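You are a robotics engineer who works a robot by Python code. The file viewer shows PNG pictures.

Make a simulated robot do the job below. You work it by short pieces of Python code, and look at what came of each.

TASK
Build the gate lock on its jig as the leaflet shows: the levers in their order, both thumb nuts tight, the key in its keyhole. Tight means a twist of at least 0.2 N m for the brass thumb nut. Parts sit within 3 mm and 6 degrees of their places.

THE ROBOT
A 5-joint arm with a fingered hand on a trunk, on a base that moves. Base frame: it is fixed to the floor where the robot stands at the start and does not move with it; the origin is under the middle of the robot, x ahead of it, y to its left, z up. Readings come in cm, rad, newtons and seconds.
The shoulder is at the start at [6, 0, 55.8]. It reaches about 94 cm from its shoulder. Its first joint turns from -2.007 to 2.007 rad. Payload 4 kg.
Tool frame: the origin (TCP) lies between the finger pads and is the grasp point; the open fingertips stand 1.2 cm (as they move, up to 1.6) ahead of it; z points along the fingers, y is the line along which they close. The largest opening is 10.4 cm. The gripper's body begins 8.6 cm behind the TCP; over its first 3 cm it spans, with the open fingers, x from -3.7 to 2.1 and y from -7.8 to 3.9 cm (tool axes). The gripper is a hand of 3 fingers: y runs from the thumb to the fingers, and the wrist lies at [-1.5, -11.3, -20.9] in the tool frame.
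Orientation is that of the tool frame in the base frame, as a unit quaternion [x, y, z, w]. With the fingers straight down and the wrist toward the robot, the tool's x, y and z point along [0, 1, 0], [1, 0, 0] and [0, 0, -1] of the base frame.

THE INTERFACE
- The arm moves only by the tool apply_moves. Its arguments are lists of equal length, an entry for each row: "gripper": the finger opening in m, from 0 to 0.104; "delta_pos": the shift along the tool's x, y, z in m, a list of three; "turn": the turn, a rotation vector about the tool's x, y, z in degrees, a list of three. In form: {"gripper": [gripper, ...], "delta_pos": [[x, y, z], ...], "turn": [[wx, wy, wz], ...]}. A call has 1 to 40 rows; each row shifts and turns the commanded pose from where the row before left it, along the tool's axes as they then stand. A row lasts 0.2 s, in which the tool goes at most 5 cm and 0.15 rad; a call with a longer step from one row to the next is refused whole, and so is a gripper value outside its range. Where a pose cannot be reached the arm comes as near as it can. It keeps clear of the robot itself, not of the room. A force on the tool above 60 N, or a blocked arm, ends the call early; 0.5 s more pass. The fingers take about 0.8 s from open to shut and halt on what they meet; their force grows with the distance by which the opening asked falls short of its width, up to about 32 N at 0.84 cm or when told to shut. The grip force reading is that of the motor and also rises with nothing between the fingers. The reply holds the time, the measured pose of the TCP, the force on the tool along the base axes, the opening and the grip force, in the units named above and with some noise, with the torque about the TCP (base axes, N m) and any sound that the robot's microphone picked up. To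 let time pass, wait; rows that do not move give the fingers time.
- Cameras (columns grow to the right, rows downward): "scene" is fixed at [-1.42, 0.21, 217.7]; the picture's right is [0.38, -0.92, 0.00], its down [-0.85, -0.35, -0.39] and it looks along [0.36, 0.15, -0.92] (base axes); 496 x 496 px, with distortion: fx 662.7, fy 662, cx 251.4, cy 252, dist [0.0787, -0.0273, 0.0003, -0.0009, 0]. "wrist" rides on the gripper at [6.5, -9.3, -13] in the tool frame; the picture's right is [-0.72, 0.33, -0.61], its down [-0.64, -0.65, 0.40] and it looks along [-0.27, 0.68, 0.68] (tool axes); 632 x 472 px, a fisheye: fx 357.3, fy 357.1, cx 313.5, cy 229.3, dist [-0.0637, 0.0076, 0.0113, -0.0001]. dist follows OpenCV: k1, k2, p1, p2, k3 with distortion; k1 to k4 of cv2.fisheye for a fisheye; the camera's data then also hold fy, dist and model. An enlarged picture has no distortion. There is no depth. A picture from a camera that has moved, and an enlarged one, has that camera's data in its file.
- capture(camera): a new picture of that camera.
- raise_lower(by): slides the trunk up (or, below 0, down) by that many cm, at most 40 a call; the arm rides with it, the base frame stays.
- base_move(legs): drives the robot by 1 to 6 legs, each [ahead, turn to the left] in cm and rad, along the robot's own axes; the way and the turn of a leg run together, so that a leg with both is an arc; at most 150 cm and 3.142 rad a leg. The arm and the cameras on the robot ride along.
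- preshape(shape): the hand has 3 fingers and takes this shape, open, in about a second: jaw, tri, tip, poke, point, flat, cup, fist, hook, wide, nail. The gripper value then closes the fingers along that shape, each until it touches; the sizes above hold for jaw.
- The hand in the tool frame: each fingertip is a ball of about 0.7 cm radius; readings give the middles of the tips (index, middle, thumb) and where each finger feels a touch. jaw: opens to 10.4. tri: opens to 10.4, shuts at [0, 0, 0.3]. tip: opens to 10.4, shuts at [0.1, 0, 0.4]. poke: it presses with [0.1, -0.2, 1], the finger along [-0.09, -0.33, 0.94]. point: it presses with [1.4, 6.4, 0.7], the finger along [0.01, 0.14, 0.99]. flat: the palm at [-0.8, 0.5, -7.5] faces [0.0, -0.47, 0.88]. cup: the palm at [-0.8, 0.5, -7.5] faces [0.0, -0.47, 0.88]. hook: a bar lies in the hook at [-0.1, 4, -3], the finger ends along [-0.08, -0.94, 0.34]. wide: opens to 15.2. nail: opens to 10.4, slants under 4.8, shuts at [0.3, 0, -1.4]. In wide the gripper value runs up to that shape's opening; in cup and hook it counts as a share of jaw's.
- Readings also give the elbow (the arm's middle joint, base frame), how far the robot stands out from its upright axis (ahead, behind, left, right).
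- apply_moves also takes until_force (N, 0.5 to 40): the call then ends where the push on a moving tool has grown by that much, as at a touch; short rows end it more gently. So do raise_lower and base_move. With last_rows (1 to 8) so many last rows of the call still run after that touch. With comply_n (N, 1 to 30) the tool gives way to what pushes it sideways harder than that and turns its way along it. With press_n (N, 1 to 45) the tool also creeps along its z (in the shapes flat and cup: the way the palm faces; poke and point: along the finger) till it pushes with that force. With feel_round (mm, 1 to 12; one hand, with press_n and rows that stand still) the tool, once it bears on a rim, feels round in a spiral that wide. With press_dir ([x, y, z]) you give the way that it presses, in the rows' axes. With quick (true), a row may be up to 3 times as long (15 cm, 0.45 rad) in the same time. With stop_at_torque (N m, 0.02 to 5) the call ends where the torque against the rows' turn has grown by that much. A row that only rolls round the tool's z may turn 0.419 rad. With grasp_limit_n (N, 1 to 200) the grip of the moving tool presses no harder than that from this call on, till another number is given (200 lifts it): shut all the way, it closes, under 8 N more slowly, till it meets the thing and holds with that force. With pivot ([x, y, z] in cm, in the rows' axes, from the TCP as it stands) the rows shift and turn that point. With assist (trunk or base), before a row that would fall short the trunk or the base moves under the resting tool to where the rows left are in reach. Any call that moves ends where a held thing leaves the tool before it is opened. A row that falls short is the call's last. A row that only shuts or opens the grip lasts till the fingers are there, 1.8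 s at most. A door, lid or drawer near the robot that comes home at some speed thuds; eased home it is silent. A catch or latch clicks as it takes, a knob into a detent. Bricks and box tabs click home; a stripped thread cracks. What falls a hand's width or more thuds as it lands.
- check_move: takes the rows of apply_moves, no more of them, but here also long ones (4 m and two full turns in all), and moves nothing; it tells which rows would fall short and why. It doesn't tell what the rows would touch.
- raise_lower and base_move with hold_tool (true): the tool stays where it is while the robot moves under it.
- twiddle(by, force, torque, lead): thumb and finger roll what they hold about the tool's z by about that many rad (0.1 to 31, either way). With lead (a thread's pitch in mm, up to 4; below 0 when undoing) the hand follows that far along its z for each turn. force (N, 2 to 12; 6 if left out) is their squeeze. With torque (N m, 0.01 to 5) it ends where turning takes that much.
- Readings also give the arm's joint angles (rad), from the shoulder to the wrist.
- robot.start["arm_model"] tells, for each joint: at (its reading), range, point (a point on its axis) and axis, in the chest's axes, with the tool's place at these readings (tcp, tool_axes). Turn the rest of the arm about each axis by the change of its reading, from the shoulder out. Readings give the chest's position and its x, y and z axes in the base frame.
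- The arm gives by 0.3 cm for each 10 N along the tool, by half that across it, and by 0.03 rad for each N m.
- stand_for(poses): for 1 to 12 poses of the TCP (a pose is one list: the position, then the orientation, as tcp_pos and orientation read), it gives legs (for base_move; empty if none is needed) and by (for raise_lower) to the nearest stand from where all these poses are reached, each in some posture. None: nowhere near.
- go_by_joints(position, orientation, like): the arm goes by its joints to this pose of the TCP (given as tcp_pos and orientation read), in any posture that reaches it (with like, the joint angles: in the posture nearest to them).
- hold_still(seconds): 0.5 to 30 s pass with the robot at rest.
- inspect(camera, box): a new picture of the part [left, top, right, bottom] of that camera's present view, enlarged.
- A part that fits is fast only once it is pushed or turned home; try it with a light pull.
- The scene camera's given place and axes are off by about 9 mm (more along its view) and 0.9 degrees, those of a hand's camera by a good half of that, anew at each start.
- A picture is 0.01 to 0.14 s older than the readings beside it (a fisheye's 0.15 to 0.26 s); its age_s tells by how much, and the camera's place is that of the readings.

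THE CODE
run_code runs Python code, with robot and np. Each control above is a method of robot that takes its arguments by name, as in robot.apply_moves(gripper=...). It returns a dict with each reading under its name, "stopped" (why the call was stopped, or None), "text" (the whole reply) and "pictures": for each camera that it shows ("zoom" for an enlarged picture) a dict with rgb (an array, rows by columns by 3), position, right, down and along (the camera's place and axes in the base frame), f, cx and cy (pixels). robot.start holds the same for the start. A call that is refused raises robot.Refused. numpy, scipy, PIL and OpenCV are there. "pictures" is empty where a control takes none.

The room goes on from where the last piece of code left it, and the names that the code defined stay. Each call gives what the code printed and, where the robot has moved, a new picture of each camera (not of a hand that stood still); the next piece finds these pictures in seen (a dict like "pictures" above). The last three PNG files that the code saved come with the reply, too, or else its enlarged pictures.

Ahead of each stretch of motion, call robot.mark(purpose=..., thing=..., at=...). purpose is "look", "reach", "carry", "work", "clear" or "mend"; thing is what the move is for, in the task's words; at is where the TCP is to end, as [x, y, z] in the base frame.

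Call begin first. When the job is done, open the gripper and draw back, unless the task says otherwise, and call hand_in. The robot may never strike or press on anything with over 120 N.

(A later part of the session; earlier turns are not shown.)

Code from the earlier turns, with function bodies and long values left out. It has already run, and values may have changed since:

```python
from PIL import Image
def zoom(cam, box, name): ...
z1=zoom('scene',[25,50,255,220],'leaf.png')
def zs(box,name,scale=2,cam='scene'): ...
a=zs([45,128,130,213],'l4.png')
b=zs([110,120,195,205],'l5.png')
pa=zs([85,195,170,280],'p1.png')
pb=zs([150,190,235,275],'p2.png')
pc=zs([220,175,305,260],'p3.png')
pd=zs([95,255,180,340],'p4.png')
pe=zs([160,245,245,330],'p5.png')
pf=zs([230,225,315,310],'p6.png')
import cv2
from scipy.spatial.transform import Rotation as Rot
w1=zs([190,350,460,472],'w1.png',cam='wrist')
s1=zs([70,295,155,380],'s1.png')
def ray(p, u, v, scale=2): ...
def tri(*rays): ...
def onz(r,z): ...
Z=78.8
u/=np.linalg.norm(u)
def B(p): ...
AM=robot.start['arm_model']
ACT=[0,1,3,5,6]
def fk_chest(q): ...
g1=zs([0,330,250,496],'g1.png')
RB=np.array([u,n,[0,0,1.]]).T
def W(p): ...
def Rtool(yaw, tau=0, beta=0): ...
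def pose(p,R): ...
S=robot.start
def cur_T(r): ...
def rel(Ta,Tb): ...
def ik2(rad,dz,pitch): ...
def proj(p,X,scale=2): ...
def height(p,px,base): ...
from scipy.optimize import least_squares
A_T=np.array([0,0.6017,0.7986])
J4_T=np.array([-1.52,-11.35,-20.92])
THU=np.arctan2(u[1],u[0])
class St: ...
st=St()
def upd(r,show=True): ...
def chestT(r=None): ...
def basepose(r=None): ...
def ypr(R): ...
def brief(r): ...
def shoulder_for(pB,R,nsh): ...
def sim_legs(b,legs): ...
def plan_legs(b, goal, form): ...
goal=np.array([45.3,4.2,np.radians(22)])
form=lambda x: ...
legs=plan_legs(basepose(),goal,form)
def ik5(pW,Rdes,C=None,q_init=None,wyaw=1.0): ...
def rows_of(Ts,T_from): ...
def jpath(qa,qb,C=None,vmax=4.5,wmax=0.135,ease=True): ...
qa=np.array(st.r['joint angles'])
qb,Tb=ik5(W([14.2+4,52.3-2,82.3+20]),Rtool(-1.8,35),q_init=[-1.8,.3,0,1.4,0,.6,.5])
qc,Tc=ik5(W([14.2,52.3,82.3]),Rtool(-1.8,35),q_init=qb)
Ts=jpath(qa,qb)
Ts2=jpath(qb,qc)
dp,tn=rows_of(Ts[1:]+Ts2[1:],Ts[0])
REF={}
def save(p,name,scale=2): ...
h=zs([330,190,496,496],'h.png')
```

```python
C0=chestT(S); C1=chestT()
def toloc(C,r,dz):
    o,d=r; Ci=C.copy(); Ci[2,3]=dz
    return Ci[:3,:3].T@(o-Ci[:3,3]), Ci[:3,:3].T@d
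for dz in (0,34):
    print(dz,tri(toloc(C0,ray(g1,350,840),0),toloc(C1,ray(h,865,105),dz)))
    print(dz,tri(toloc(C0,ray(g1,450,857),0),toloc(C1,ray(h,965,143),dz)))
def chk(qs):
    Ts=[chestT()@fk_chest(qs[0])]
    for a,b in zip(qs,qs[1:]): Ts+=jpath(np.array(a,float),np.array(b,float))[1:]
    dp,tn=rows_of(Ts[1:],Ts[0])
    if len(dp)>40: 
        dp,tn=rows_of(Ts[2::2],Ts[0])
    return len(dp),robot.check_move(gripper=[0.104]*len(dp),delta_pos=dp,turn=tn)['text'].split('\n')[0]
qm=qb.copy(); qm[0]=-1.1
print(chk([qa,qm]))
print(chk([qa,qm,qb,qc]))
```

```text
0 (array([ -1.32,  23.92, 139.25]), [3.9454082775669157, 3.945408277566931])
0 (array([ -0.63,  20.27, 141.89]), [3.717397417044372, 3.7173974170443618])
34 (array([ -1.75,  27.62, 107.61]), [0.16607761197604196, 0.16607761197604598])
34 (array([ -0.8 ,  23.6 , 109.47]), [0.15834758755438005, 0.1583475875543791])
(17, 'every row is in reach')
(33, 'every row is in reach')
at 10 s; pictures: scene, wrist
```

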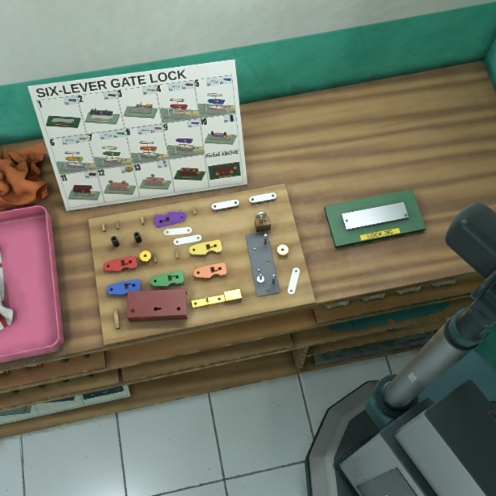

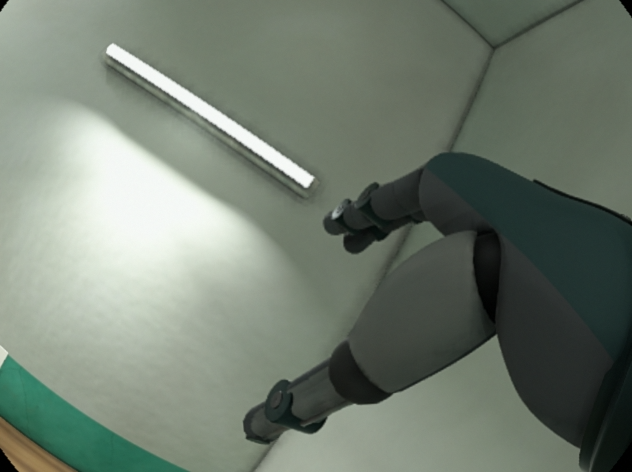

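```python
def curve(fn,vmax=4.6,wmax=0.14,ease=True):
    for N in range(1,80):
        s=np.arange(N+1)/N
        if ease and N>3: s=0.6*s+0.4*(3*s*s-2*s**3)
        Ts=[fn(x) for x in s]
        if all(np.linalg.norm(a[:3,3]-b[:3,3])<=vmax and Rot.from_matrix(a[:3,:3].T@b[:3,:3]).magnitude()<=wmax for a,b in zip(Ts,Ts[1:])): return Ts
def run_path(Ts,grip=None,check=True,settle=0,show=True,**kw):
    dp,tn=rows_of(Ts[1:],Ts[0])
    dp+=[[0,0,0]]*settle; tn+=[[0,0,0]]*settle
    if grip is None: grip=st.grip
    g=[float(grip)]*len(dp) if np.isscalar(grip) else list(map(float,grip))
    if check:
        c=robot.check_move(gripper=g,delta_pos=dp,turn=tn)['text']
        if not c.startswith('every row'): raise RuntimeError(c)
    r=robot.apply_moves(gripper=g,delta_pos=dp,turn=tn,**kw); st.grip=g[-1]
    return upd(r,show)
C=chestT()
def fn(s):
    q=qa+(qb-qa)*s; q[0]=qa[0]+(qb[0]-qa[0])*np.clip((s-0.45)/0.55,0,1)**1.5+0.1*np.sin(np.pi*min(s/0.6,1))
    return C@fk_chest(q)
Ts=curve(fn); print(len(Ts))
dp,tn=rows_of(Ts[1:],Ts[0]); c=robot.check_move(gripper=[0.104]*len(dp),delta_pos=dp,turn=tn)['text']; print(c)
if c.startswith('every'):
    upd(robot.preshape(shape='wide'))
    run_path(Ts,0.12,settle=1); print(st.r['text']); print('target',B(Tb[:3,3]),ypr(Tb[:3,:3]))
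```

```text
23
every row is in reach
fingertips at the last pose, as now bent (base frame): [[56.4, 17.0, 102.6], [57.2, 15.9, 101.6], [46.7, 10.5, 102.2]]
t 11.1 tcpB [ 46.85  35.49 155.  ] ytb [ -4.73  10.45 -56.65] F [ 0.44 -0.42 -0.8 ] w 15.01 gf 0.1 base [45.04  4.41] 21.96 stop None
    fingertips: [[0.57, 8.36, -1.41], [-1.1, 8.09, -1.14], [0.13, -8.25, -1.44]]
t 16.1 tcpB [ 18.29  50.32 102.38] ytb [-3.3  34.17 -1.19] F [-0.91  0.26  0.1 ] w 11.92 gf 0.1 base [45.03  4.41] 21.97 stop None
    fingertips: [[0.59, 6.64, -0.19], [-1.18, 6.66, -0.05], [-0.04, -6.63, -0.2]] | joints allow a turn about the tool's z of: [0.0, 0.0]
time: 16.1
tcp_pos: [51.84, 13.37, 102.38]
orientation: [0.467, 0.834, 0.153, -0.251]
contact_force: [-0.3, 0.9, 0.1]
torque: [-0.01, -0.01, 0.04]
grip_width: 11.92
grasp_force: 0.1
shape: wide
fingertips: [[0.59, 6.64, -0.19], [-1.18, 6.66, -0.05], [-0.04, -6.63, -0.2]]
joint angles: [-1.758, -0.054, 0.0, 1.88, 0.0, 0.452, 0.831]
elbow: [34.76, -36.29, 124.18]
joints allow a turn about the tool's z of: [0.0, 0.0]
trunk travel left (down, up): [-41.1, 57.9]
robot x, y, heading: [29.34, -34.96, -0.582]
stands out: [28.6, 28.6, 59.9, 32.6]
chest position: [29.1, -34.64, 89.79]
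chest axes: [[0.833, -0.5533, 0.0001], [0.5533, 0.833, -0.0002], [0.0, 0.0002, 1.0]]
target [ 18.2  50.3 102.3] [-3.36 33.86 -0.81]
at 16 s; pictures: scene, wrist
```

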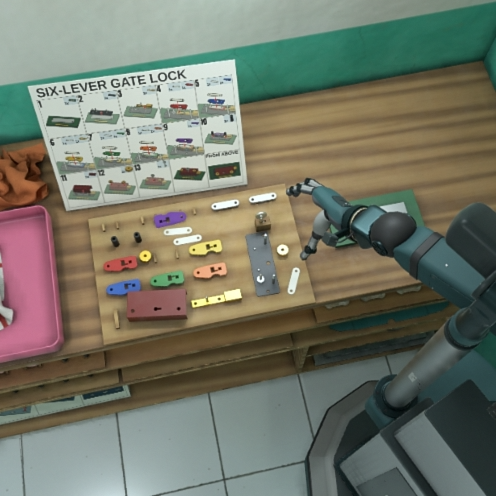

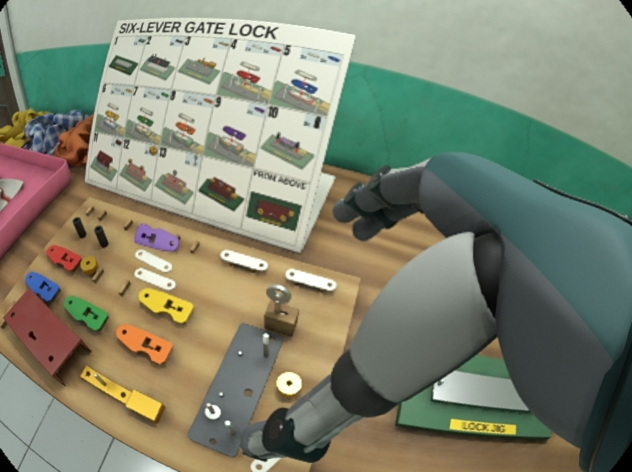

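```python
from scipy import ndimage as ndi
CAL={'scene':np.zeros(6),'wrist':np.zeros(6)}
INTR={k:{a:v[a] for a in ('f','fy','cx','cy','dist')} for k,v in S['pictures'].items()}
def camRT(p,cal=None):
    cam=p['cam']; c=CAL[cam] if cal is None else cal
    R=np.array([p['right'],p['down'],p['along']],float).T
    a,b,d=np.linalg.svd(R); R=a@d
    return R@Rot.from_rotvec(c[3:]).as_matrix(), np.array(p['position'],float)+R@c[:3]
def pj(p,XB):   # bench coords -> zoom pixel
    R,o=camRT(p); d=(np.atleast_2d(XB)@RB.T-o)@R
    out=np.c_[d[:,0]/d[:,2]*p['f']+p['cx'],d[:,1]/d[:,2]*p['f']+p['cy']]
    return out if np.ndim(XB)>1 else out[0]
def rayB(p,px):
    R,o=camRT(p); d=R@np.array([(px[0]-p['cx'])/p['f'],(px[1]-p['cy'])/p['f'],1]); return B(o),B(d/np.linalg.norm(d))
CUR={}
def refresh():
    for cam in ('scene','wrist'):
        p=robot.capture(camera=cam)['pictures'][cam]; p['cam']=cam; CUR[cam]=p
def rawpx(cam,XB):
    p=CUR[cam]; R,o=camRT(p); d=(W(XB)-o)@R; I=INTR[cam]; x,y=d[0]/d[2],d[1]/d[2]; k=I['dist']
    if cam=='wrist':
        r=np.hypot(x,y); t=np.arctan(r); td=t*(1+k[0]*t**2+k[1]*t**4+k[2]*t**6+k[3]*t**8); x,y=x*td/r,y*td/r
    else:
        r2=x*x+y*y; g=1+k[0]*r2+k[1]*r2*r2; x,y=x*g,y*g
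    return np.array([x*I['f']+I['cx'],y*I['fy']+I['cy']])
def shot(cam,box):
    p=robot.inspect(camera=cam,box=[int(round(v)) for v in box])['pictures']['zoom']; p['cam']=cam; return p
def look(cam,XB,half=None):
    half=half or (42 if cam=='scene' else 53); c=rawpx(cam,XB); w,h=(496,496) if cam=='scene' else (632,472)
    c=np.clip(c,[half,half],[w-half,h-half]); return shot(cam,[c[0]-half,c[1]-half,c[0]+half,c[1]+half])
for p in REF.values(): p['cam']='scene'
def draw(p,name,curves=(),pts=(),scale=2,crop=None):
    im=cv2.resize(p['rgb'],None,fx=scale,fy=scale,interpolation=cv2.INTER_CUBIC)
    for c in curves:
        x=((pj(p,np.array(c))+.5)*scale-.5); cv2.polylines(im,[np.round(x*16).astype(np.int32)],False,(255,0,255),1,cv2.LINE_AA,4)
    for x in pts:
        x=(np.array(x)+.5)*scale-.5; cv2.circle(im,tuple(np.round(x*16).astype(int).tolist()),24,(0,255,255),-1,cv2.LINE_AA,4)
    if name: Image.fromarray(im).save(name)
    return im
def circ(X,r,N=48,R=None):
    a=np.linspace(0,2*np.pi,N+1); d=np.c_[np.cos(a),np.sin(a),0*a]*r
    return np.array(X)+(d if R is None else d@R.T)
refresh()
wa=shot('wrist',[20,200,200,380]); wb=shot('wrist',[170,230,350,410]); wc=shot('wrist',[150,330,290,470])
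save(wa,'wa.png'); save(wb,'wb.png'); save(wc,'wc.png')
print({k:v for k,v in wa.items() if k!='rgb'})
```

```text
{'position': array([ 44.63,   6.7 , 116.56]), 'right': array([ 0.76, -0.64,  0.11]), 'down': array([-0.39, -0.59, -0.71]), 'along': array([ 0.52,  0.49, -0.7 ]), 'f': 662.5, 'cx': 851.8, 'cy': 135.1, 'age_s': 0.204, 'cam': 'wrist'}
at 16 s; pictures: wa.png, wb.png, wc.png
```

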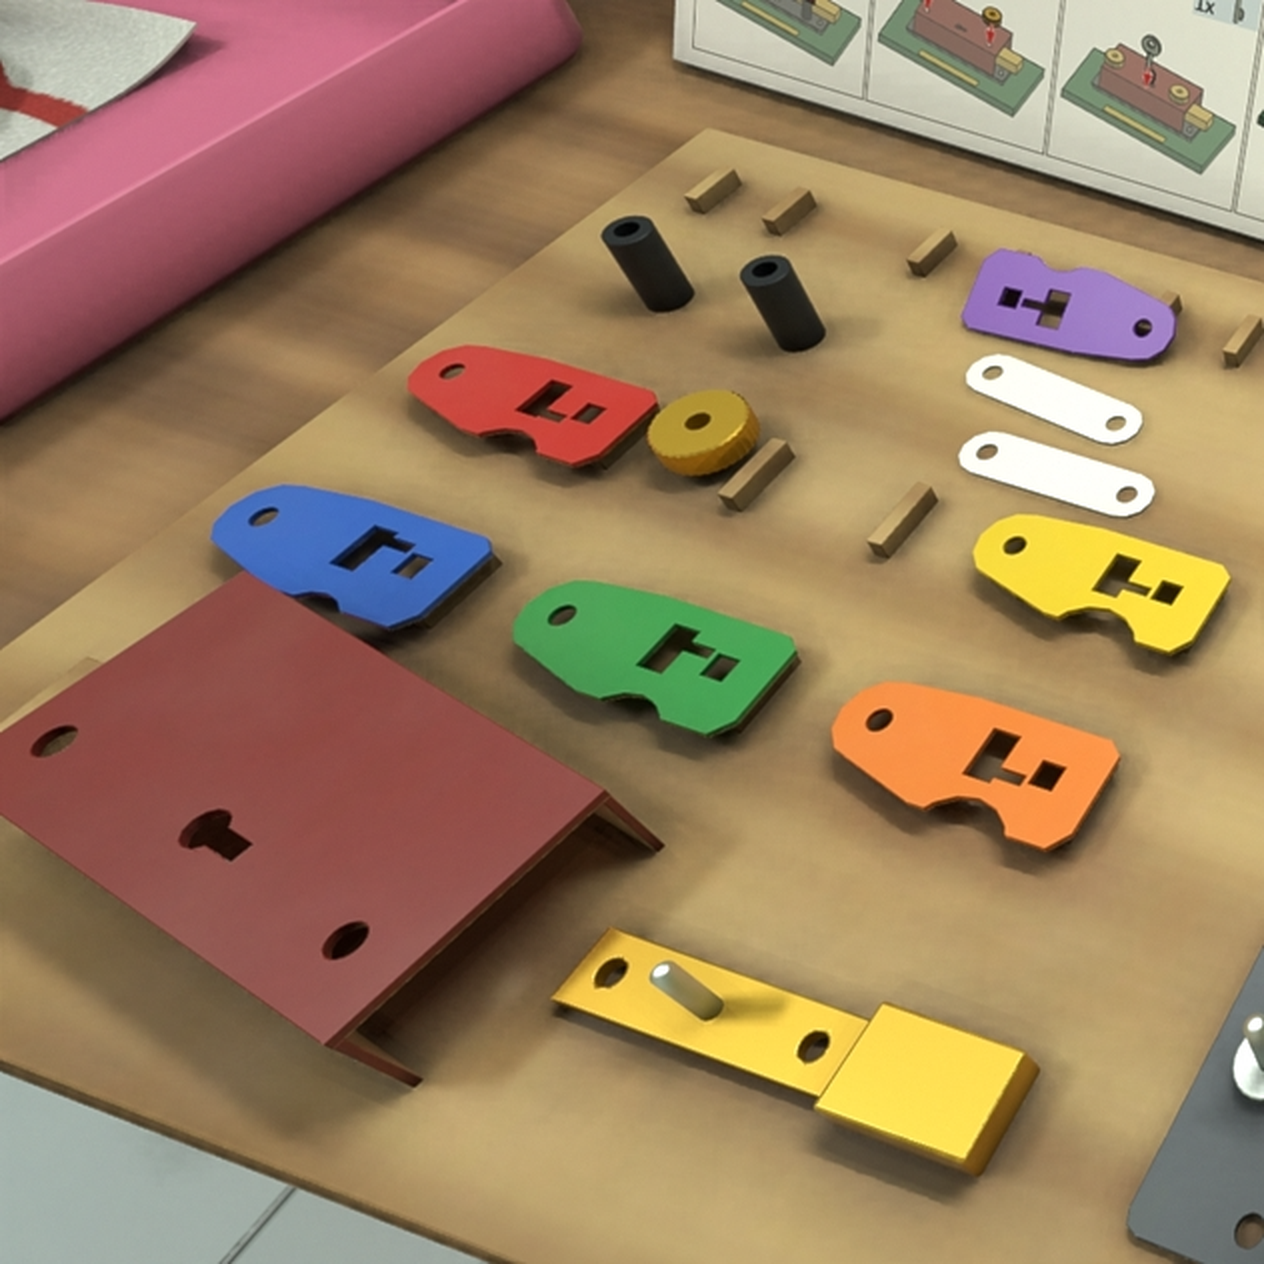

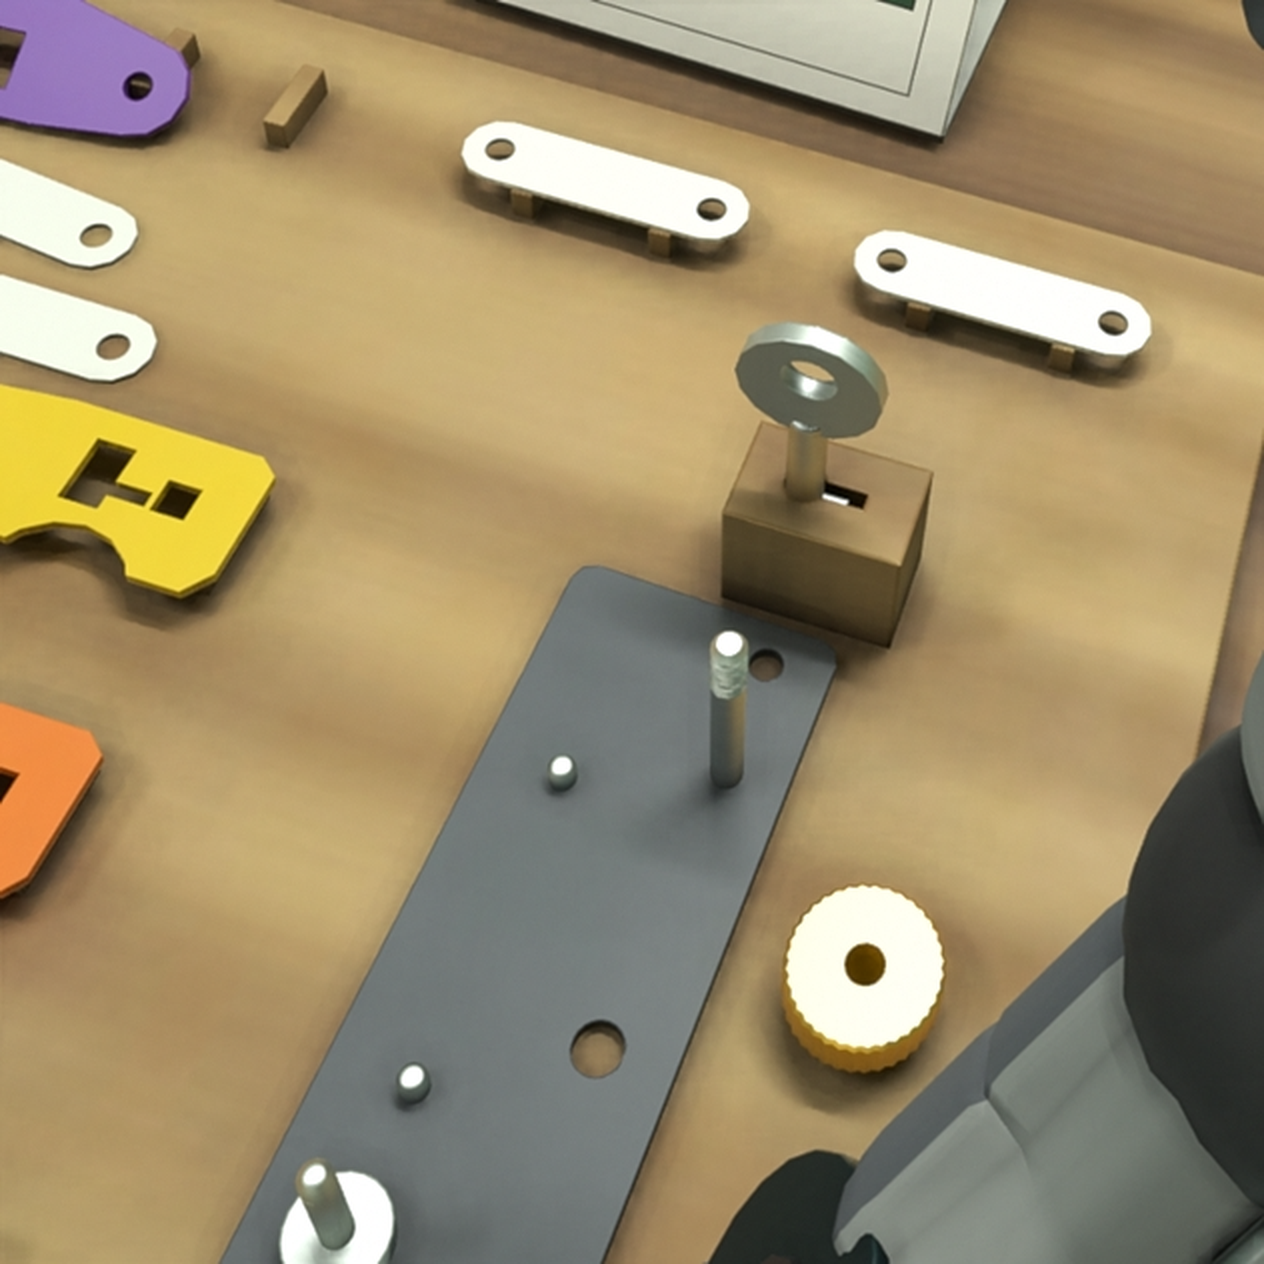

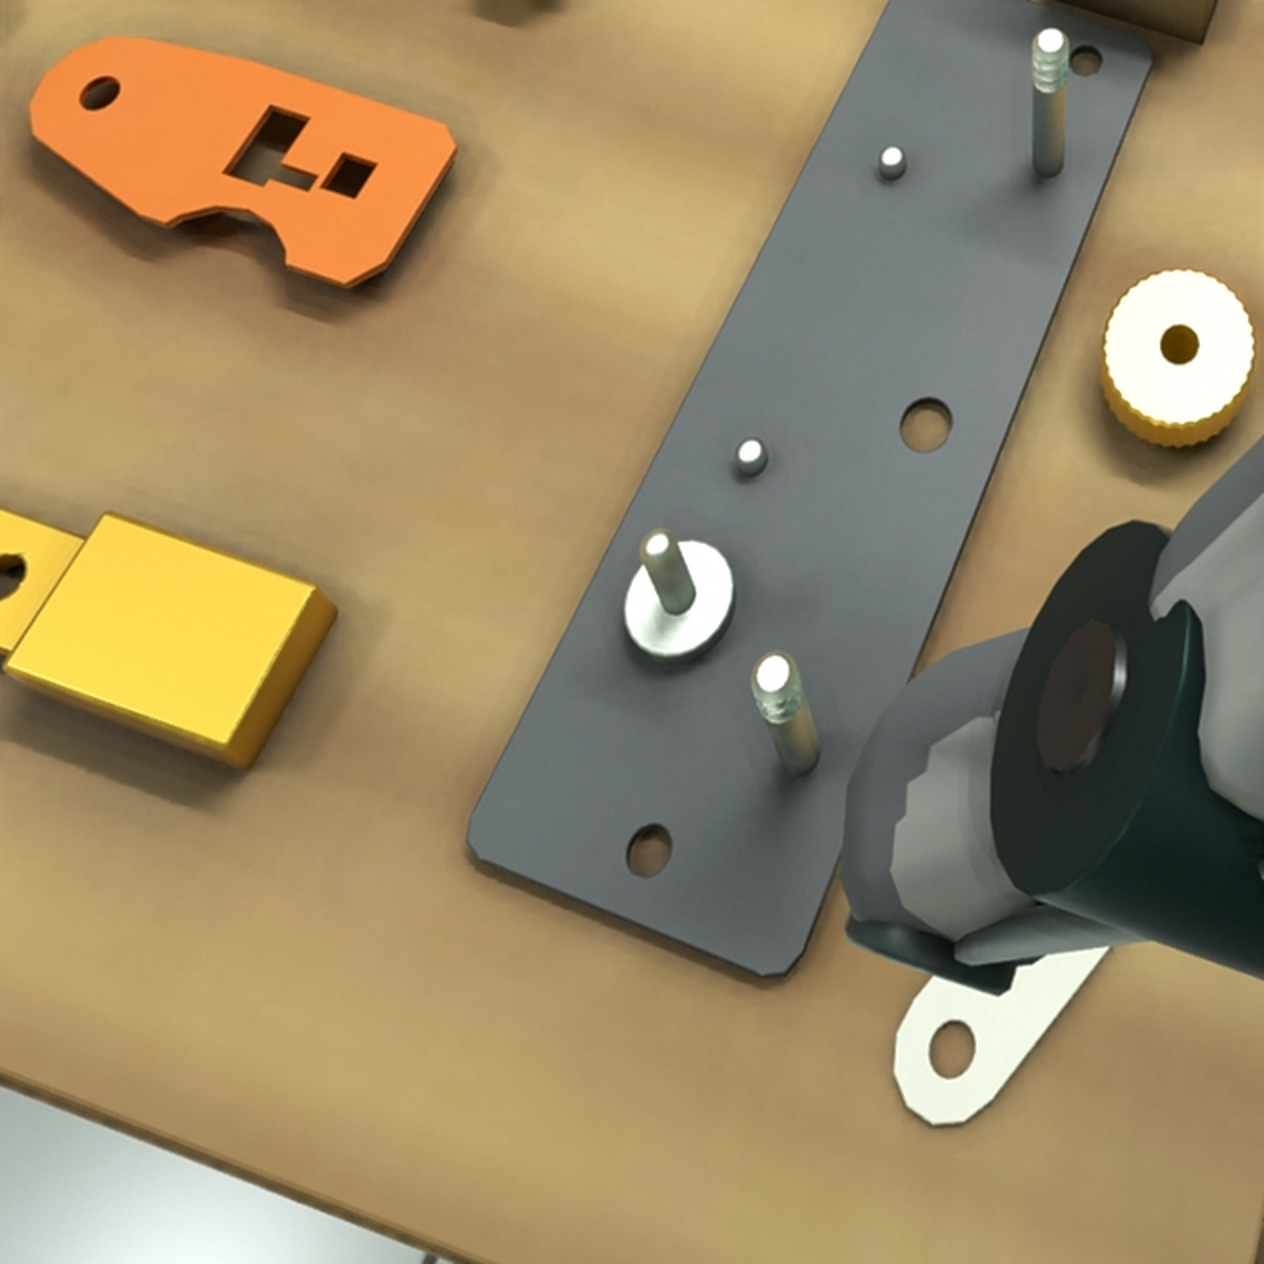

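```python
def samp(img,xy):
    return np.stack([ndi.map_coordinates(img[...,c],[xy[...,1],xy[...,0]],order=1,mode='nearest') for c in range(3)],-1)
def fimg(p):
    if 'fl' not in p: p['fl']=ndi.gaussian_filter(p['rgb'].astype(np.float32),(0.6,0.6,0))
    return p['fl']
def fit_hole(p,px0,r,z,inside=False,Rp=None,span=0.4,arc=None,it=3):
    # returns pixel of the centre, radius (cm), rms (px), inlier share
    img=fimg(p); px=np.array(px0,float); Rp=np.eye(3) if Rp is None else Rp
    a=np.linspace(0,2*np.pi,40,endpoint=False) if arc is None else np.radians(np.linspace(arc[0],arc[1],40))
    D=np.c_[np.cos(a),np.sin(a),0*a]
    for k in range(it):
        X=onz(rayB(p,px),z); sp=span if k==0 else span*0.6
        t=np.linspace(1+sp,1-sp,49); t=t[::-1] if inside else t
        P3=X+(D@Rp.T)[:,None,:]*(t*r)[None,:,None]
        xy=pj(p,P3.reshape(-1,3)).reshape(len(a),len(t),2); c=samp(img,xy)
        g=np.linalg.norm(np.gradient(c,axis=1),axis=2); E=[];DD=[]
        for i in range(len(a)):
            gi=g[i]; m=gi.max()
            if m<0.35: continue
            pk=[j for j in range(1,len(t)-1) if gi[j]>=gi[j-1] and gi[j]>gi[j+1] and gi[j]>0.4*m]
            if not pk: continue
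            j=pk[0]; lo=j; hi=j
            while lo>0 and gi[lo-1]>0.6*gi[j] and gi[lo-1]<=gi[lo]: lo-=1
            while hi<len(t)-1 and gi[hi+1]>0.6*gi[j] and gi[hi+1]<=gi[hi]: hi+=1
            w_=gi[lo:hi+1]-0.6*gi[j]+1e-6; E.append(D[i,:2]*r*(t[lo:hi+1]@w_/w_.sum()))
        if len(E)<8: return None
        E=np.array(E)
        s=least_squares(lambda x:np.linalg.norm(E-x[:2],axis=1)-x[2],[0,0,r],loss='cauchy',f_scale=0.012)
        px=pj(p,X+Rp@np.r_[s.x[:2],0]); r=s.x[2]
    res=np.abs(s.fun); return px,r,float(np.median(res)),float((res<0.025).sum()/len(a))
OBS=[]   # (name, picture, pixel, sigma px, view id)
def addobs(name,p,px,sig=0.4,view=None):
    OBS.append((name,{k:p[k] for k in ('position','right','down','along','f','cx','cy','cam')},np.array(px,float),sig,view))
def h2(px): return (np.array(px,float)+.5)/2-.5
for p in (pa,pb,pc,pd,pe,pf,a,b,c,z1,s1):
    if isinstance(p,dict): p['cam']='scene'
w1['cam']='wrist'
FE={ # name: radius, height, inside, scene picture/pixel, wrist picture/pixel
'red':(.3,1,0,pd,(155,127),wa,(453,371)),'blue':(.3,1,0,pd,(191,400),wa,(263,516)),'green':(.3,1,0,pd,(698,303),wa,(562,615)),
'yellow':(.3,1,0,pb,(509,696),wa,(1015,545)),'orange':(.3,1,0,pe,(445,322),wc,(100,92)),'purple':(.3,1,0,pb,(368,309),wb,(138,86)),
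'Aa':(.3,.1,0,pb,(200,491),wa,(991,373)),'Ab':(.3,.1,0,pb,(447,469),wb,(96,235)),'Ba':(.3,.1,0,pb,(315,603),wa,(987,452)),'Bb':(.3,.1,0,pb,(560,558),wb,(113,346)),
'Ca':(.3,.8,0,pb,(756,190),wb,(500,149)),'Cb':(.3,.8,0,pc,(181,320),wb,(712,208)),'Da':(.3,.8,0,pc,(380,284),wb,(892,260)),'Db':(.3,.8,0,pc,(618,240),wb,(1113,322)),
'Eb':(.3,.1,0,pf,(713,767),wc,(952,1049)),'h1':(.32,.25,0,pf,(443,772),wc,(649,850)),'h2':(.32,.25,0,pf,(384,117),wb,(766,664)),'kh':(.44,.25,0,pf,(445,443),wc,(926,424)),
'nutR':(.32,1.2,0,pf,(614,286),wc,(1179,344)),'nutL':(.32,1.2,0,pa,(699,708),wa,(698,421)),'slv1':(.33,3.4,0,pa,(335,510),wa,(627,228)),'slv2':(.33,3.4,0,pa,(598,461),wa,(765,268)),
'cv1':(.38,4,0,pd,(439,651),wa,(53,741)),'cv2':(.38,4,0,pe,(217,742),wa,(346,940)),'b1':(.33,.6,0,pe,(414,682),wa,(611,973)),'b2':(.33,.6,0,pe,(689,627),wa,(813,1046)),
'sL':(.2,4.9,1,pf,(512,586),wc,(773,673)),'sR':(.2,4.9,1,pf,(415,115),wc,(1050,41)),'pv':(.14,3.5,1,pf,(359,579),wc,(657,545))}
PTS={}
for k,(r,hh,ins,p1,x1,p2,x2) in FE.items():
    f1=fit_hole(p1,h2(x1),r,Z+hh,ins); f2=fit_hole(p2,h2(x2),r,Z+hh,ins)
    X,res=tri(rayB(p1,f1[0]),rayB(p2,f2[0])); PTS[k]=X
    print(k,f1[0]-h2(x1),np.round(f1[1:],3),f2[0]-h2(x2),np.round(f2[1:],3),X,round(res[0],2))
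    addobs(k,p1,f1[0],0.3 if f1[3]>.8 else .8); addobs(k,p2,f2[0],0.3 if f2[3]>.8 else .8,'v1')
```

```text
red [-0.28 -0.3 ] [0.32 0.   0.95] [-0.53  0.02] [0.34 0.01 0.75] [-20.3   57.63  82.71] 0.88
blue [0.09 0.24] [0.32 0.   0.93] [0.   0.21] [0.33 0.01 0.75] [-20.21  52.03  82.81] 0.87
green [-0.04 -0.13] [0.32 0.   0.95] [-0.22  0.07] [0.33 0.01 0.78] [-10.76  52.02  82.9 ] 0.82
yellow [0.11 0.01] [0.32 0.   1.  ] [-0.32  0.02] [0.32 0.01 0.88] [-1.43 57.64 82.77] 0.78
orange [-0.54  0.07] [0.32 0.   0.95] [-0.26  0.44] [0.33 0.01 0.85] [-1.31 51.98 83.06] 0.76
purple [-0.12 -0.17] [0.34 0.01 0.88] [-0.09  0.85] [0.33 0.02 0.55] [-2.89 66.57 82.16] 0.81
Aa [ 0.04 -0.18] [0.32 0.   1.  ] [ 0.59 -0.29] [0.33 0.01 0.78] [-6.63 63.6  81.67] 0.82
Ab [ 0.14 -0.08] [0.32 0.   0.97] [-0.18 -0.  ] [0.33 0.   0.82] [-1.89 63.13 81.61] 0.79
Ba [-0.3  -0.14] [0.32 0.   1.  ] [-0.19 -0.27] [0.33 0.01 0.9 ] [-4.81 60.76 81.77] 0.8
Bb [-0.1  -0.36] [0.32 0.   1.  ] [-0.11  0.18] [0.33 0.   0.93] [-0.05 60.78 81.71] 0.78
Ca [ 0.23 -0.24] [0.31 0.   0.97] [-0.18 -0.11] [0.33 0.   0.95] [ 4.94 67.81 81.87] 0.74
Cb [0.13 0.16] [0.31 0.   1.  ] [-0.36  0.36] [0.33 0.   0.97] [ 9.73 68.08 81.46] 0.7
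Da [ 0.01 -0.28] [0.32 0.   0.97] [-0.26 -0.1 ] [0.33 0.   0.93] [13.77 68.45 80.89] 0.65
Db [-0.29 -0.25] [0.32 0.   1.  ] [-0.08  0.32] [0.33 0.01 0.95] [18.76 69.2  79.72] 0.56
Eb [-0.12 -0.22] [0.32 0.   1.  ] [-0.12 -0.11] [0.34 0.   1.  ] [17.47 43.58 85.04] 0.38
h1 [-0.28  0.11] [0.33 0.   1.  ] [-0.03  0.24] [0.34 0.   0.93] [12.74 44.65 84.03] 0.53
h2 [0.1  0.19] [0.33 0.01 0.82] [-0.28  0.5 ] [0.34 0.01 0.9 ] [14.34 58.46 81.77] 0.7
kh [0.41 0.38] [0.44 0.   0.97] [-0.14  0.38] [0.46 0.   0.95] [14.12 50.91 83.74] 0.63
nutR [0.01 0.13] [0.33 0.   0.95] [0.07 0.02] [0.35 0.   1.  ] [17.65 52.77 85.16] 0.64
nutL [-0.31 -0.12] [0.33 0.   0.95] [-0.35  0.04] [0.34 0.01 0.9 ] [-12.07  58.18  83.2 ] 0.84
slv1 [-0.12 -0.1 ] [0.35 0.   0.97] [-0.38  0.4 ] [0.36 0.01 0.82] [-18.12  62.86  84.78] 0.88
slv2 [-0.06 -0.21] [0.35 0.   0.97] [-0.34  0.45] [0.36 0.01 0.78] [-13.16  62.88  84.75] 0.85
cv1 [-0.08  0.  ] [0.39 0.   0.95] [0.64 0.06] [0.4  0.02 0.6 ] [-16.06  45.53  85.06] 0.83
cv2 [-0.24 -0.3 ] [0.38 0.   1.  ] [-0.25  0.03] [0.4  0.01 0.8 ] [-6.59 44.04 85.28] 0.76
b1 [-0.41 -0.1 ] [0.33 0.01 0.97] [-0.19 -0.21] [0.34 0.01 0.78] [-2.98 45.32 82.77] 0.73
b2 [0.16 0.31] [0.33 0.01 0.95] [0.   0.13] [0.34 0.01 0.78] [ 2.19 45.27 83.02] 0.69
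sL [-0.16  0.46] [0.21 0.01 1.  ] [-0.17  0.02] [0.22 0.   1.  ] [14.23 46.19 88.58] 0.56
sR [-0.27  0.08] [0.21 0.   1.  ] [ 0.08 -0.63] [0.23 0.   1.  ] [14.38 56.37 86.35] 0.69
pv [-0.31  0.29] [0.14 0.   0.97] [ 0.23 -0.62] [0.14 0.   0.97] [11.73 47.58 86.52] 0.62
at 16 s; pictures: none, as the robot has not moved
```

```python
z1['cam']='scene'
for k,(p1,x1,sc,x2) in {'bc':(pa,(42,283),2,(113,972)),'lTL':(z1,(8,144),1,(481,343)),'lTR':(z1,(452,84),1,(1177,861))}.items():
    addobs(k,p1,h2(x1) if sc==2 else x1,0.8); addobs(k,w1,h2(x2),0.8,'v0'); PTS[k]=tri(rayB(p1,OBS[-2][2]),rayB(w1,OBS[-1][2]))[0]
addobs('bc',wa,h2((708,128)),0.8,'v1')
for k,x in (('slv1',(155,1108)),('slv2',(259,1223))):
    f=fit_hole(w1,h2(x),.33,82.2); print(f); addobs(k,w1,f[0],0.5,'v0')
GROUPS=[['Aa','Ab','Ba','Bb','Eb','Ea'],['red','blue','green','yellow','orange'],['Ca','Cb','Da','Db'],['h1','h2','kh'],['nutL','nutR'],['slv1','slv2'],['sL','sR'],['cv1','cv2']]
KNOWN=[]  # (picture, pixel, bench point, sigma cm)
VIEWOFF={}
def BA(verbose=True,sp=0.04,sr=0.001):
    from scipy.sparse import lil_matrix
    names=[k for k in PTS if sum(o[0]==k for o in OBS)>=2]; ix={k:i for i,k in enumerate(names)}
    views=sorted({o[4] for o in OBS if o[4]}); iv={k:i for i,k in enumerate(views)}
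    O=[o for o in OBS if o[0] in ix]
    R0=np.array([camRT(o[1],np.zeros(6))[0] for o in O]); o0=np.array([o[1]['position'] for o in O],float)
    isw=np.array([o[1]['cam']=='wrist' for o in O]); pi=np.array([ix[o[0]] for o in O]); vi=np.array([iv.get(o[4],-1) for o in O])
    f_=np.array([o[1]['f'] for o in O]); cc=np.array([[o[1]['cx'],o[1]['cy']] for o in O]); px=np.array([o[2] for o in O]); sg=np.array([o[3] for o in O])
    nv=len(views); G=[[ix[k] for k in g if k in ix] for g in GROUPS]; G=[g for g in G if len(g)>1]
    def f(x,parts=False):
        cs,cw=x[:6],x[6:12]; V=np.r_[x[12:12+6*nv].reshape(-1,6),np.zeros((1,6))]; X=x[12+6*nv:].reshape(-1,3)
        c=np.where(isw[:,None],cw,cs)+V[vi]
        R=R0@Rot.from_rotvec(c[:,3:]).as_matrix(); o=o0+np.einsum('nij,nj->ni',R0,c[:,:3])
        d=np.einsum('nij,ni->nj',R,X[pi]@RB.T-o); e=d[:,:2]/d[:,2:]*f_[:,None]+cc-px
        if parts: return e
        e=e/sg[:,None]; e=e/ (1+(e**2).sum(1,keepdims=True)/9)**0.25
        out=[e.ravel(),cs/np.r_[.6,.6,.9,.012,.012,.012],cw/np.r_[.4,.4,.5,.007,.007,.007],(V[:-1]/np.r_[[sp]*3,[sr]*3]).ravel()]
        for g in G: out.append((X[g,2]-X[g,2].mean())/0.01)
        for p,q,XB,s in KNOWN:
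            R_,o_=camRT(p,cs if p['cam']=='scene' else cw); d_=(W(XB)-o_)@R_
            out.append((d_[:2]-d_[2]*(np.array(q)-[p['cx'],p['cy']])/p['f'])/s)
        return np.concatenate(out)
    x0=np.r_[CAL['scene'],CAL['wrist'],np.zeros(6*nv),np.array([PTS[k] for k in names]).ravel()]
    s=least_squares(f,x0,x_scale='jac',method='lm'); x=s.x
    CAL['scene'],CAL['wrist']=x[:6].copy(),x[6:12].copy()
    for k in names: PTS[k]=x[12+6*nv:].reshape(-1,3)[ix[k]].copy()
    for k in views: VIEWOFF[k]=x[12+6*iv[k]:18+6*iv[k]].copy()
    cov=np.linalg.inv(s.jac.T@s.jac); sd=np.sqrt(np.diag(cov)); e=f(x,True)
    if verbose:
        with np.printoptions(precision=4):
            print('scene',CAL['scene'],'+-',sd[:6]); print('wrist',CAL['wrist'],'+-',sd[6:12]); print('cost',2*s.cost,'n',len(s.fun)-len(x),'rms px',np.sqrt((e**2).mean()))
            for k in views: print(k,VIEWOFF[k])
        print('worst',[(O[i][0],O[i][4],e[i].round(1).tolist()) for i in np.argsort(-np.linalg.norm(e,axis=1)/sg)[:5]])
    return {k:sd[12+6*nv+3*ix[k]:15+6*nv+3*ix[k]] for k in names}
sd=BA()
for k in ('sL','sR','h1','h2','Aa','red','Ca','nutR','slv1','cv1','b1','purple'): print(k,PTS[k],sd[k])
T=cur_T(st.r); tipsB=[B(T[:3,:3]@np.array(t)+T[:3,3]) for t in st.r['fingertips']]
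ph=look('scene',B(T[:3,3]),50); draw(ph,'ph.png',[circ(t,.7) for t in tipsB])
pw=shot('wrist',[200,150,480,472]); draw(pw,'pw.png',[circ(t,.7,R=RB.T@camRT(pw)[0]) for t in tipsB])
```

```text
(array([ 78.18, 553.4 ]), np.float64(0.3517635139005822), 0.010594370163890143, 0.825)
(array([130.44, 612.11]), np.float64(0.3507855236541898), 0.008016751353222829, 0.925)
scene [ 0.1547  0.4723  0.501  -0.0037 -0.0006 -0.0045] +- [0.4032 0.3761 0.566  0.0026 0.0026 0.0042]
wrist [ 0.1635 -0.1949  0.4809 -0.0014  0.0025  0.0064] +- [0.3236 0.2737 0.2092 0.0025 0.0032 0.0034]
cost 5.869977970381528 n 63 rms px 0.08045576820923475
v0 [-0.0028 -0.0032  0.0035  0.0001 -0.0001  0.0001]
v1 [ 0.0044  0.0013 -0.0005 -0.0002  0.0001 -0.    ]
worst [('purple', 'v1', [0.3, -0.5]), ('bc', 'v0', [-0.3, 0.0]), ('Ba', 'v1', [0.1, 0.1]), ('bc', None, [0.2, -0.2]), ('lTL', 'v0', [0.2, 0.1])]
sL [14.11 46.65 85.99] [0.35 0.27 0.23]
sR [14.37 56.19 85.99] [0.36 0.3  0.23]
h1 [12.58 45.   81.38] [0.35 0.27 0.24]
h2 [14.33 58.28 81.38] [0.36 0.31 0.24]
Aa [-6.6  63.44 81.26] [0.38 0.35 0.24]
red [-20.38  57.59  82.14] [0.4  0.34 0.23]
Ca [ 5.07 67.25 82.05] [0.38 0.35 0.25]
nutR [17.71 53.43 82.62] [0.36 0.29 0.24]
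slv1 [-18.1   62.76  84.31] [0.4  0.36 0.23]
cv1 [-16.3   45.52  84.3 ] [0.39 0.28 0.22]
b1 [-3.26 45.37 81.61] [0.37 0.27 0.24]
purple [-2.78 66.28 81.96] [0.38 0.35 0.25]
at 16 s; pictures: ph.png, pw.png
```

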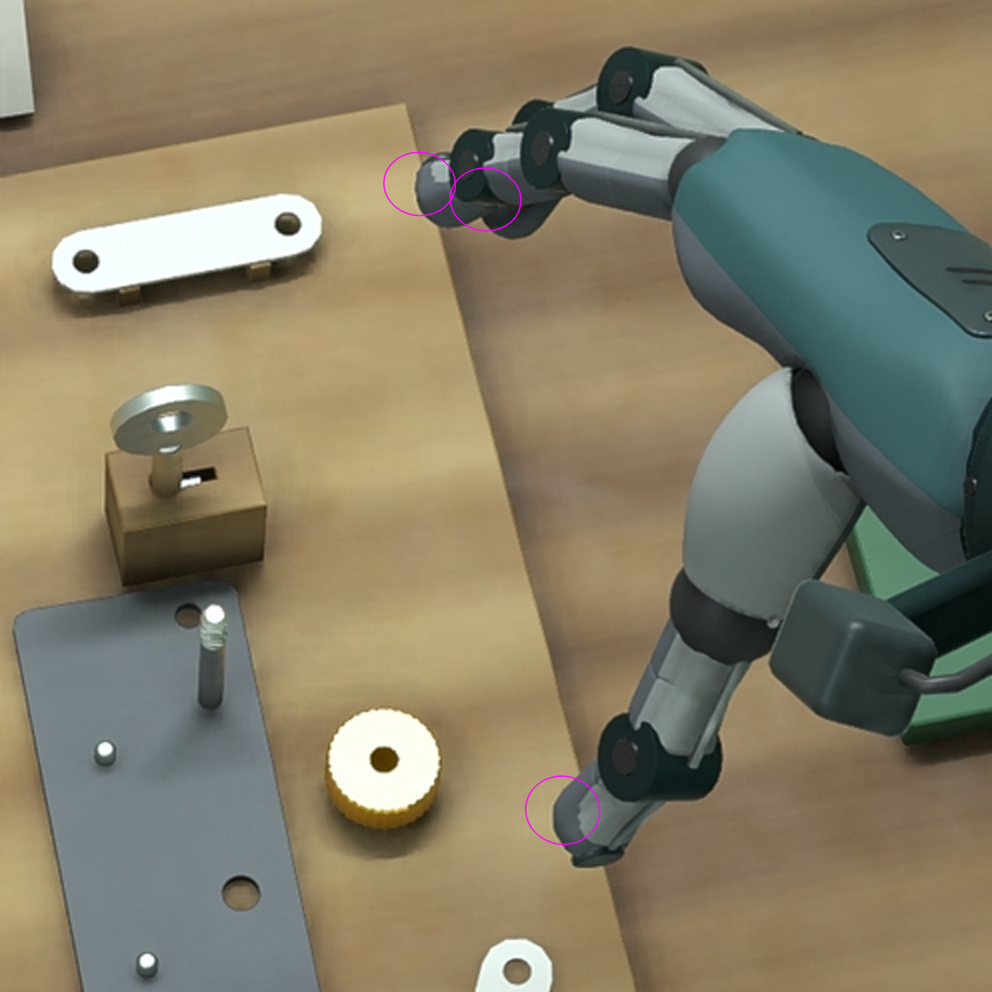

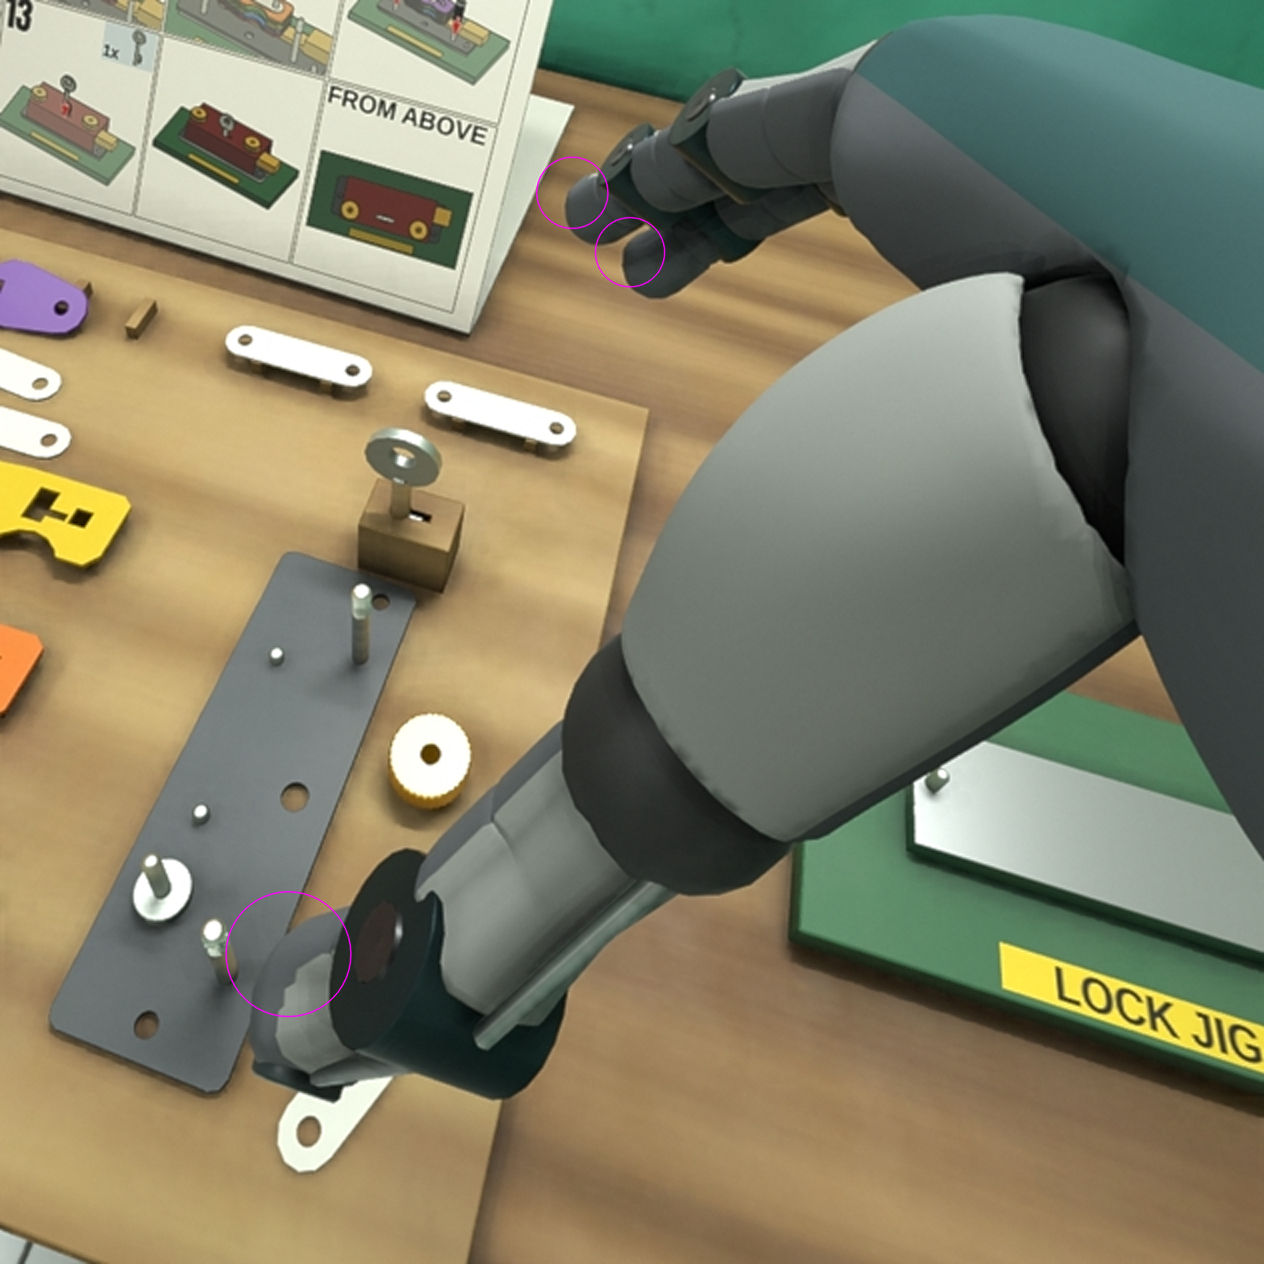

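```python
def meta(p): return {k:p[k] for k in ('position','right','down','along','f','cx','cy','cam')}
for p,pxs,s in ((ph,[(450,195),(514,205),(590,822)],(.08,.08,.15)),(pw,[(600,210),(656,264),(315,1005)],(.06,.06,.15))):
    for px,X,sg in zip(pxs,tipsB,s): KNOWN.append((meta(p),h2(px),X,sg))
T=cur_T(S)
for px,t in zip([(262,385),(355,280)],S['fingertips']): KNOWN.append((meta(s1),h2(px),B(T[:3,:3]@np.array(t)+T[:3,3]),0.2))
sd=BA()
for k in ('sL','sR','h1','h2','Aa','red','Ca','nutR','slv1','cv1','b1','purple'): print(k,PTS[k],sd[k])
im1=draw(ph,None,[circ(t,.7) for t in tipsB]); im2=draw(pw,None,[circ(t,.7,R=RB.T@camRT(pw)[0]) for t in tipsB])
Image.fromarray(np.hstack([im1[:,350:750],im2[150:1142,200:800]])).save('ph.png')
print('edge',onz(rayB(s1,h2((0,688))),PTS['Aa'][2]-.5), 'key',tri(rayB(pc,h2((480,474))),rayB(wb,h2((810,378)))))
```

```text
scene [-0.1933  0.4257  0.3054 -0.003  -0.0025 -0.0062] +- [0.2454 0.2623 0.2912 0.002  0.0019 0.0024]
wrist [-0.2853 -0.485   0.7616 -0.0003  0.001   0.0052] +- [0.0592 0.0502 0.089  0.0019 0.0023 0.0019]
cost 14.456797219013373 n 79 rms px 0.08878772847357051
v0 [-0.0069 -0.0034  0.0026  0.0001 -0.0001  0.0003]
v1 [ 0.0206 -0.0026 -0.0042 -0.0001  0.0004 -0.0002]
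worst [('purple', 'v1', [0.3, -0.5]), ('lTL', 'v0', [0.3, 0.2]), ('bc', 'v0', [-0.4, -0.1]), ('Ba', 'v1', [0.1, 0.1]), ('lTL', None, [-0.3, 0.1])]
sL [13.56 46.95 85.91] [0.05 0.07 0.12]
sR [13.8  56.51 85.91] [0.05 0.08 0.12]
h1 [12.02 45.3  81.28] [0.06 0.07 0.13]
h2 [13.75 58.62 81.28] [0.05 0.09 0.13]
Aa [-7.24 63.76 81.16] [0.08 0.14 0.12]
red [-21.05  57.86  82.04] [0.12 0.15 0.12]
Ca [ 4.45 67.6  81.95] [0.06 0.13 0.13]
nutR [17.15 53.76 82.53] [0.05 0.08 0.12]
slv1 [-18.77  63.04  84.23] [0.1  0.15 0.12]
cv1 [-16.93  45.76  84.2 ] [0.11 0.12 0.11]
b1 [-3.86 45.64 81.51] [0.09 0.1  0.13]
purple [-3.42 66.61 81.87] [0.07 0.14 0.14]
edge [-31.38  40.27  80.66] key (array([13.65, 60.47, 87.61]), [0.02186868103356768, 0.021868681033594684])
at 16 s; pictures: ph.png
```

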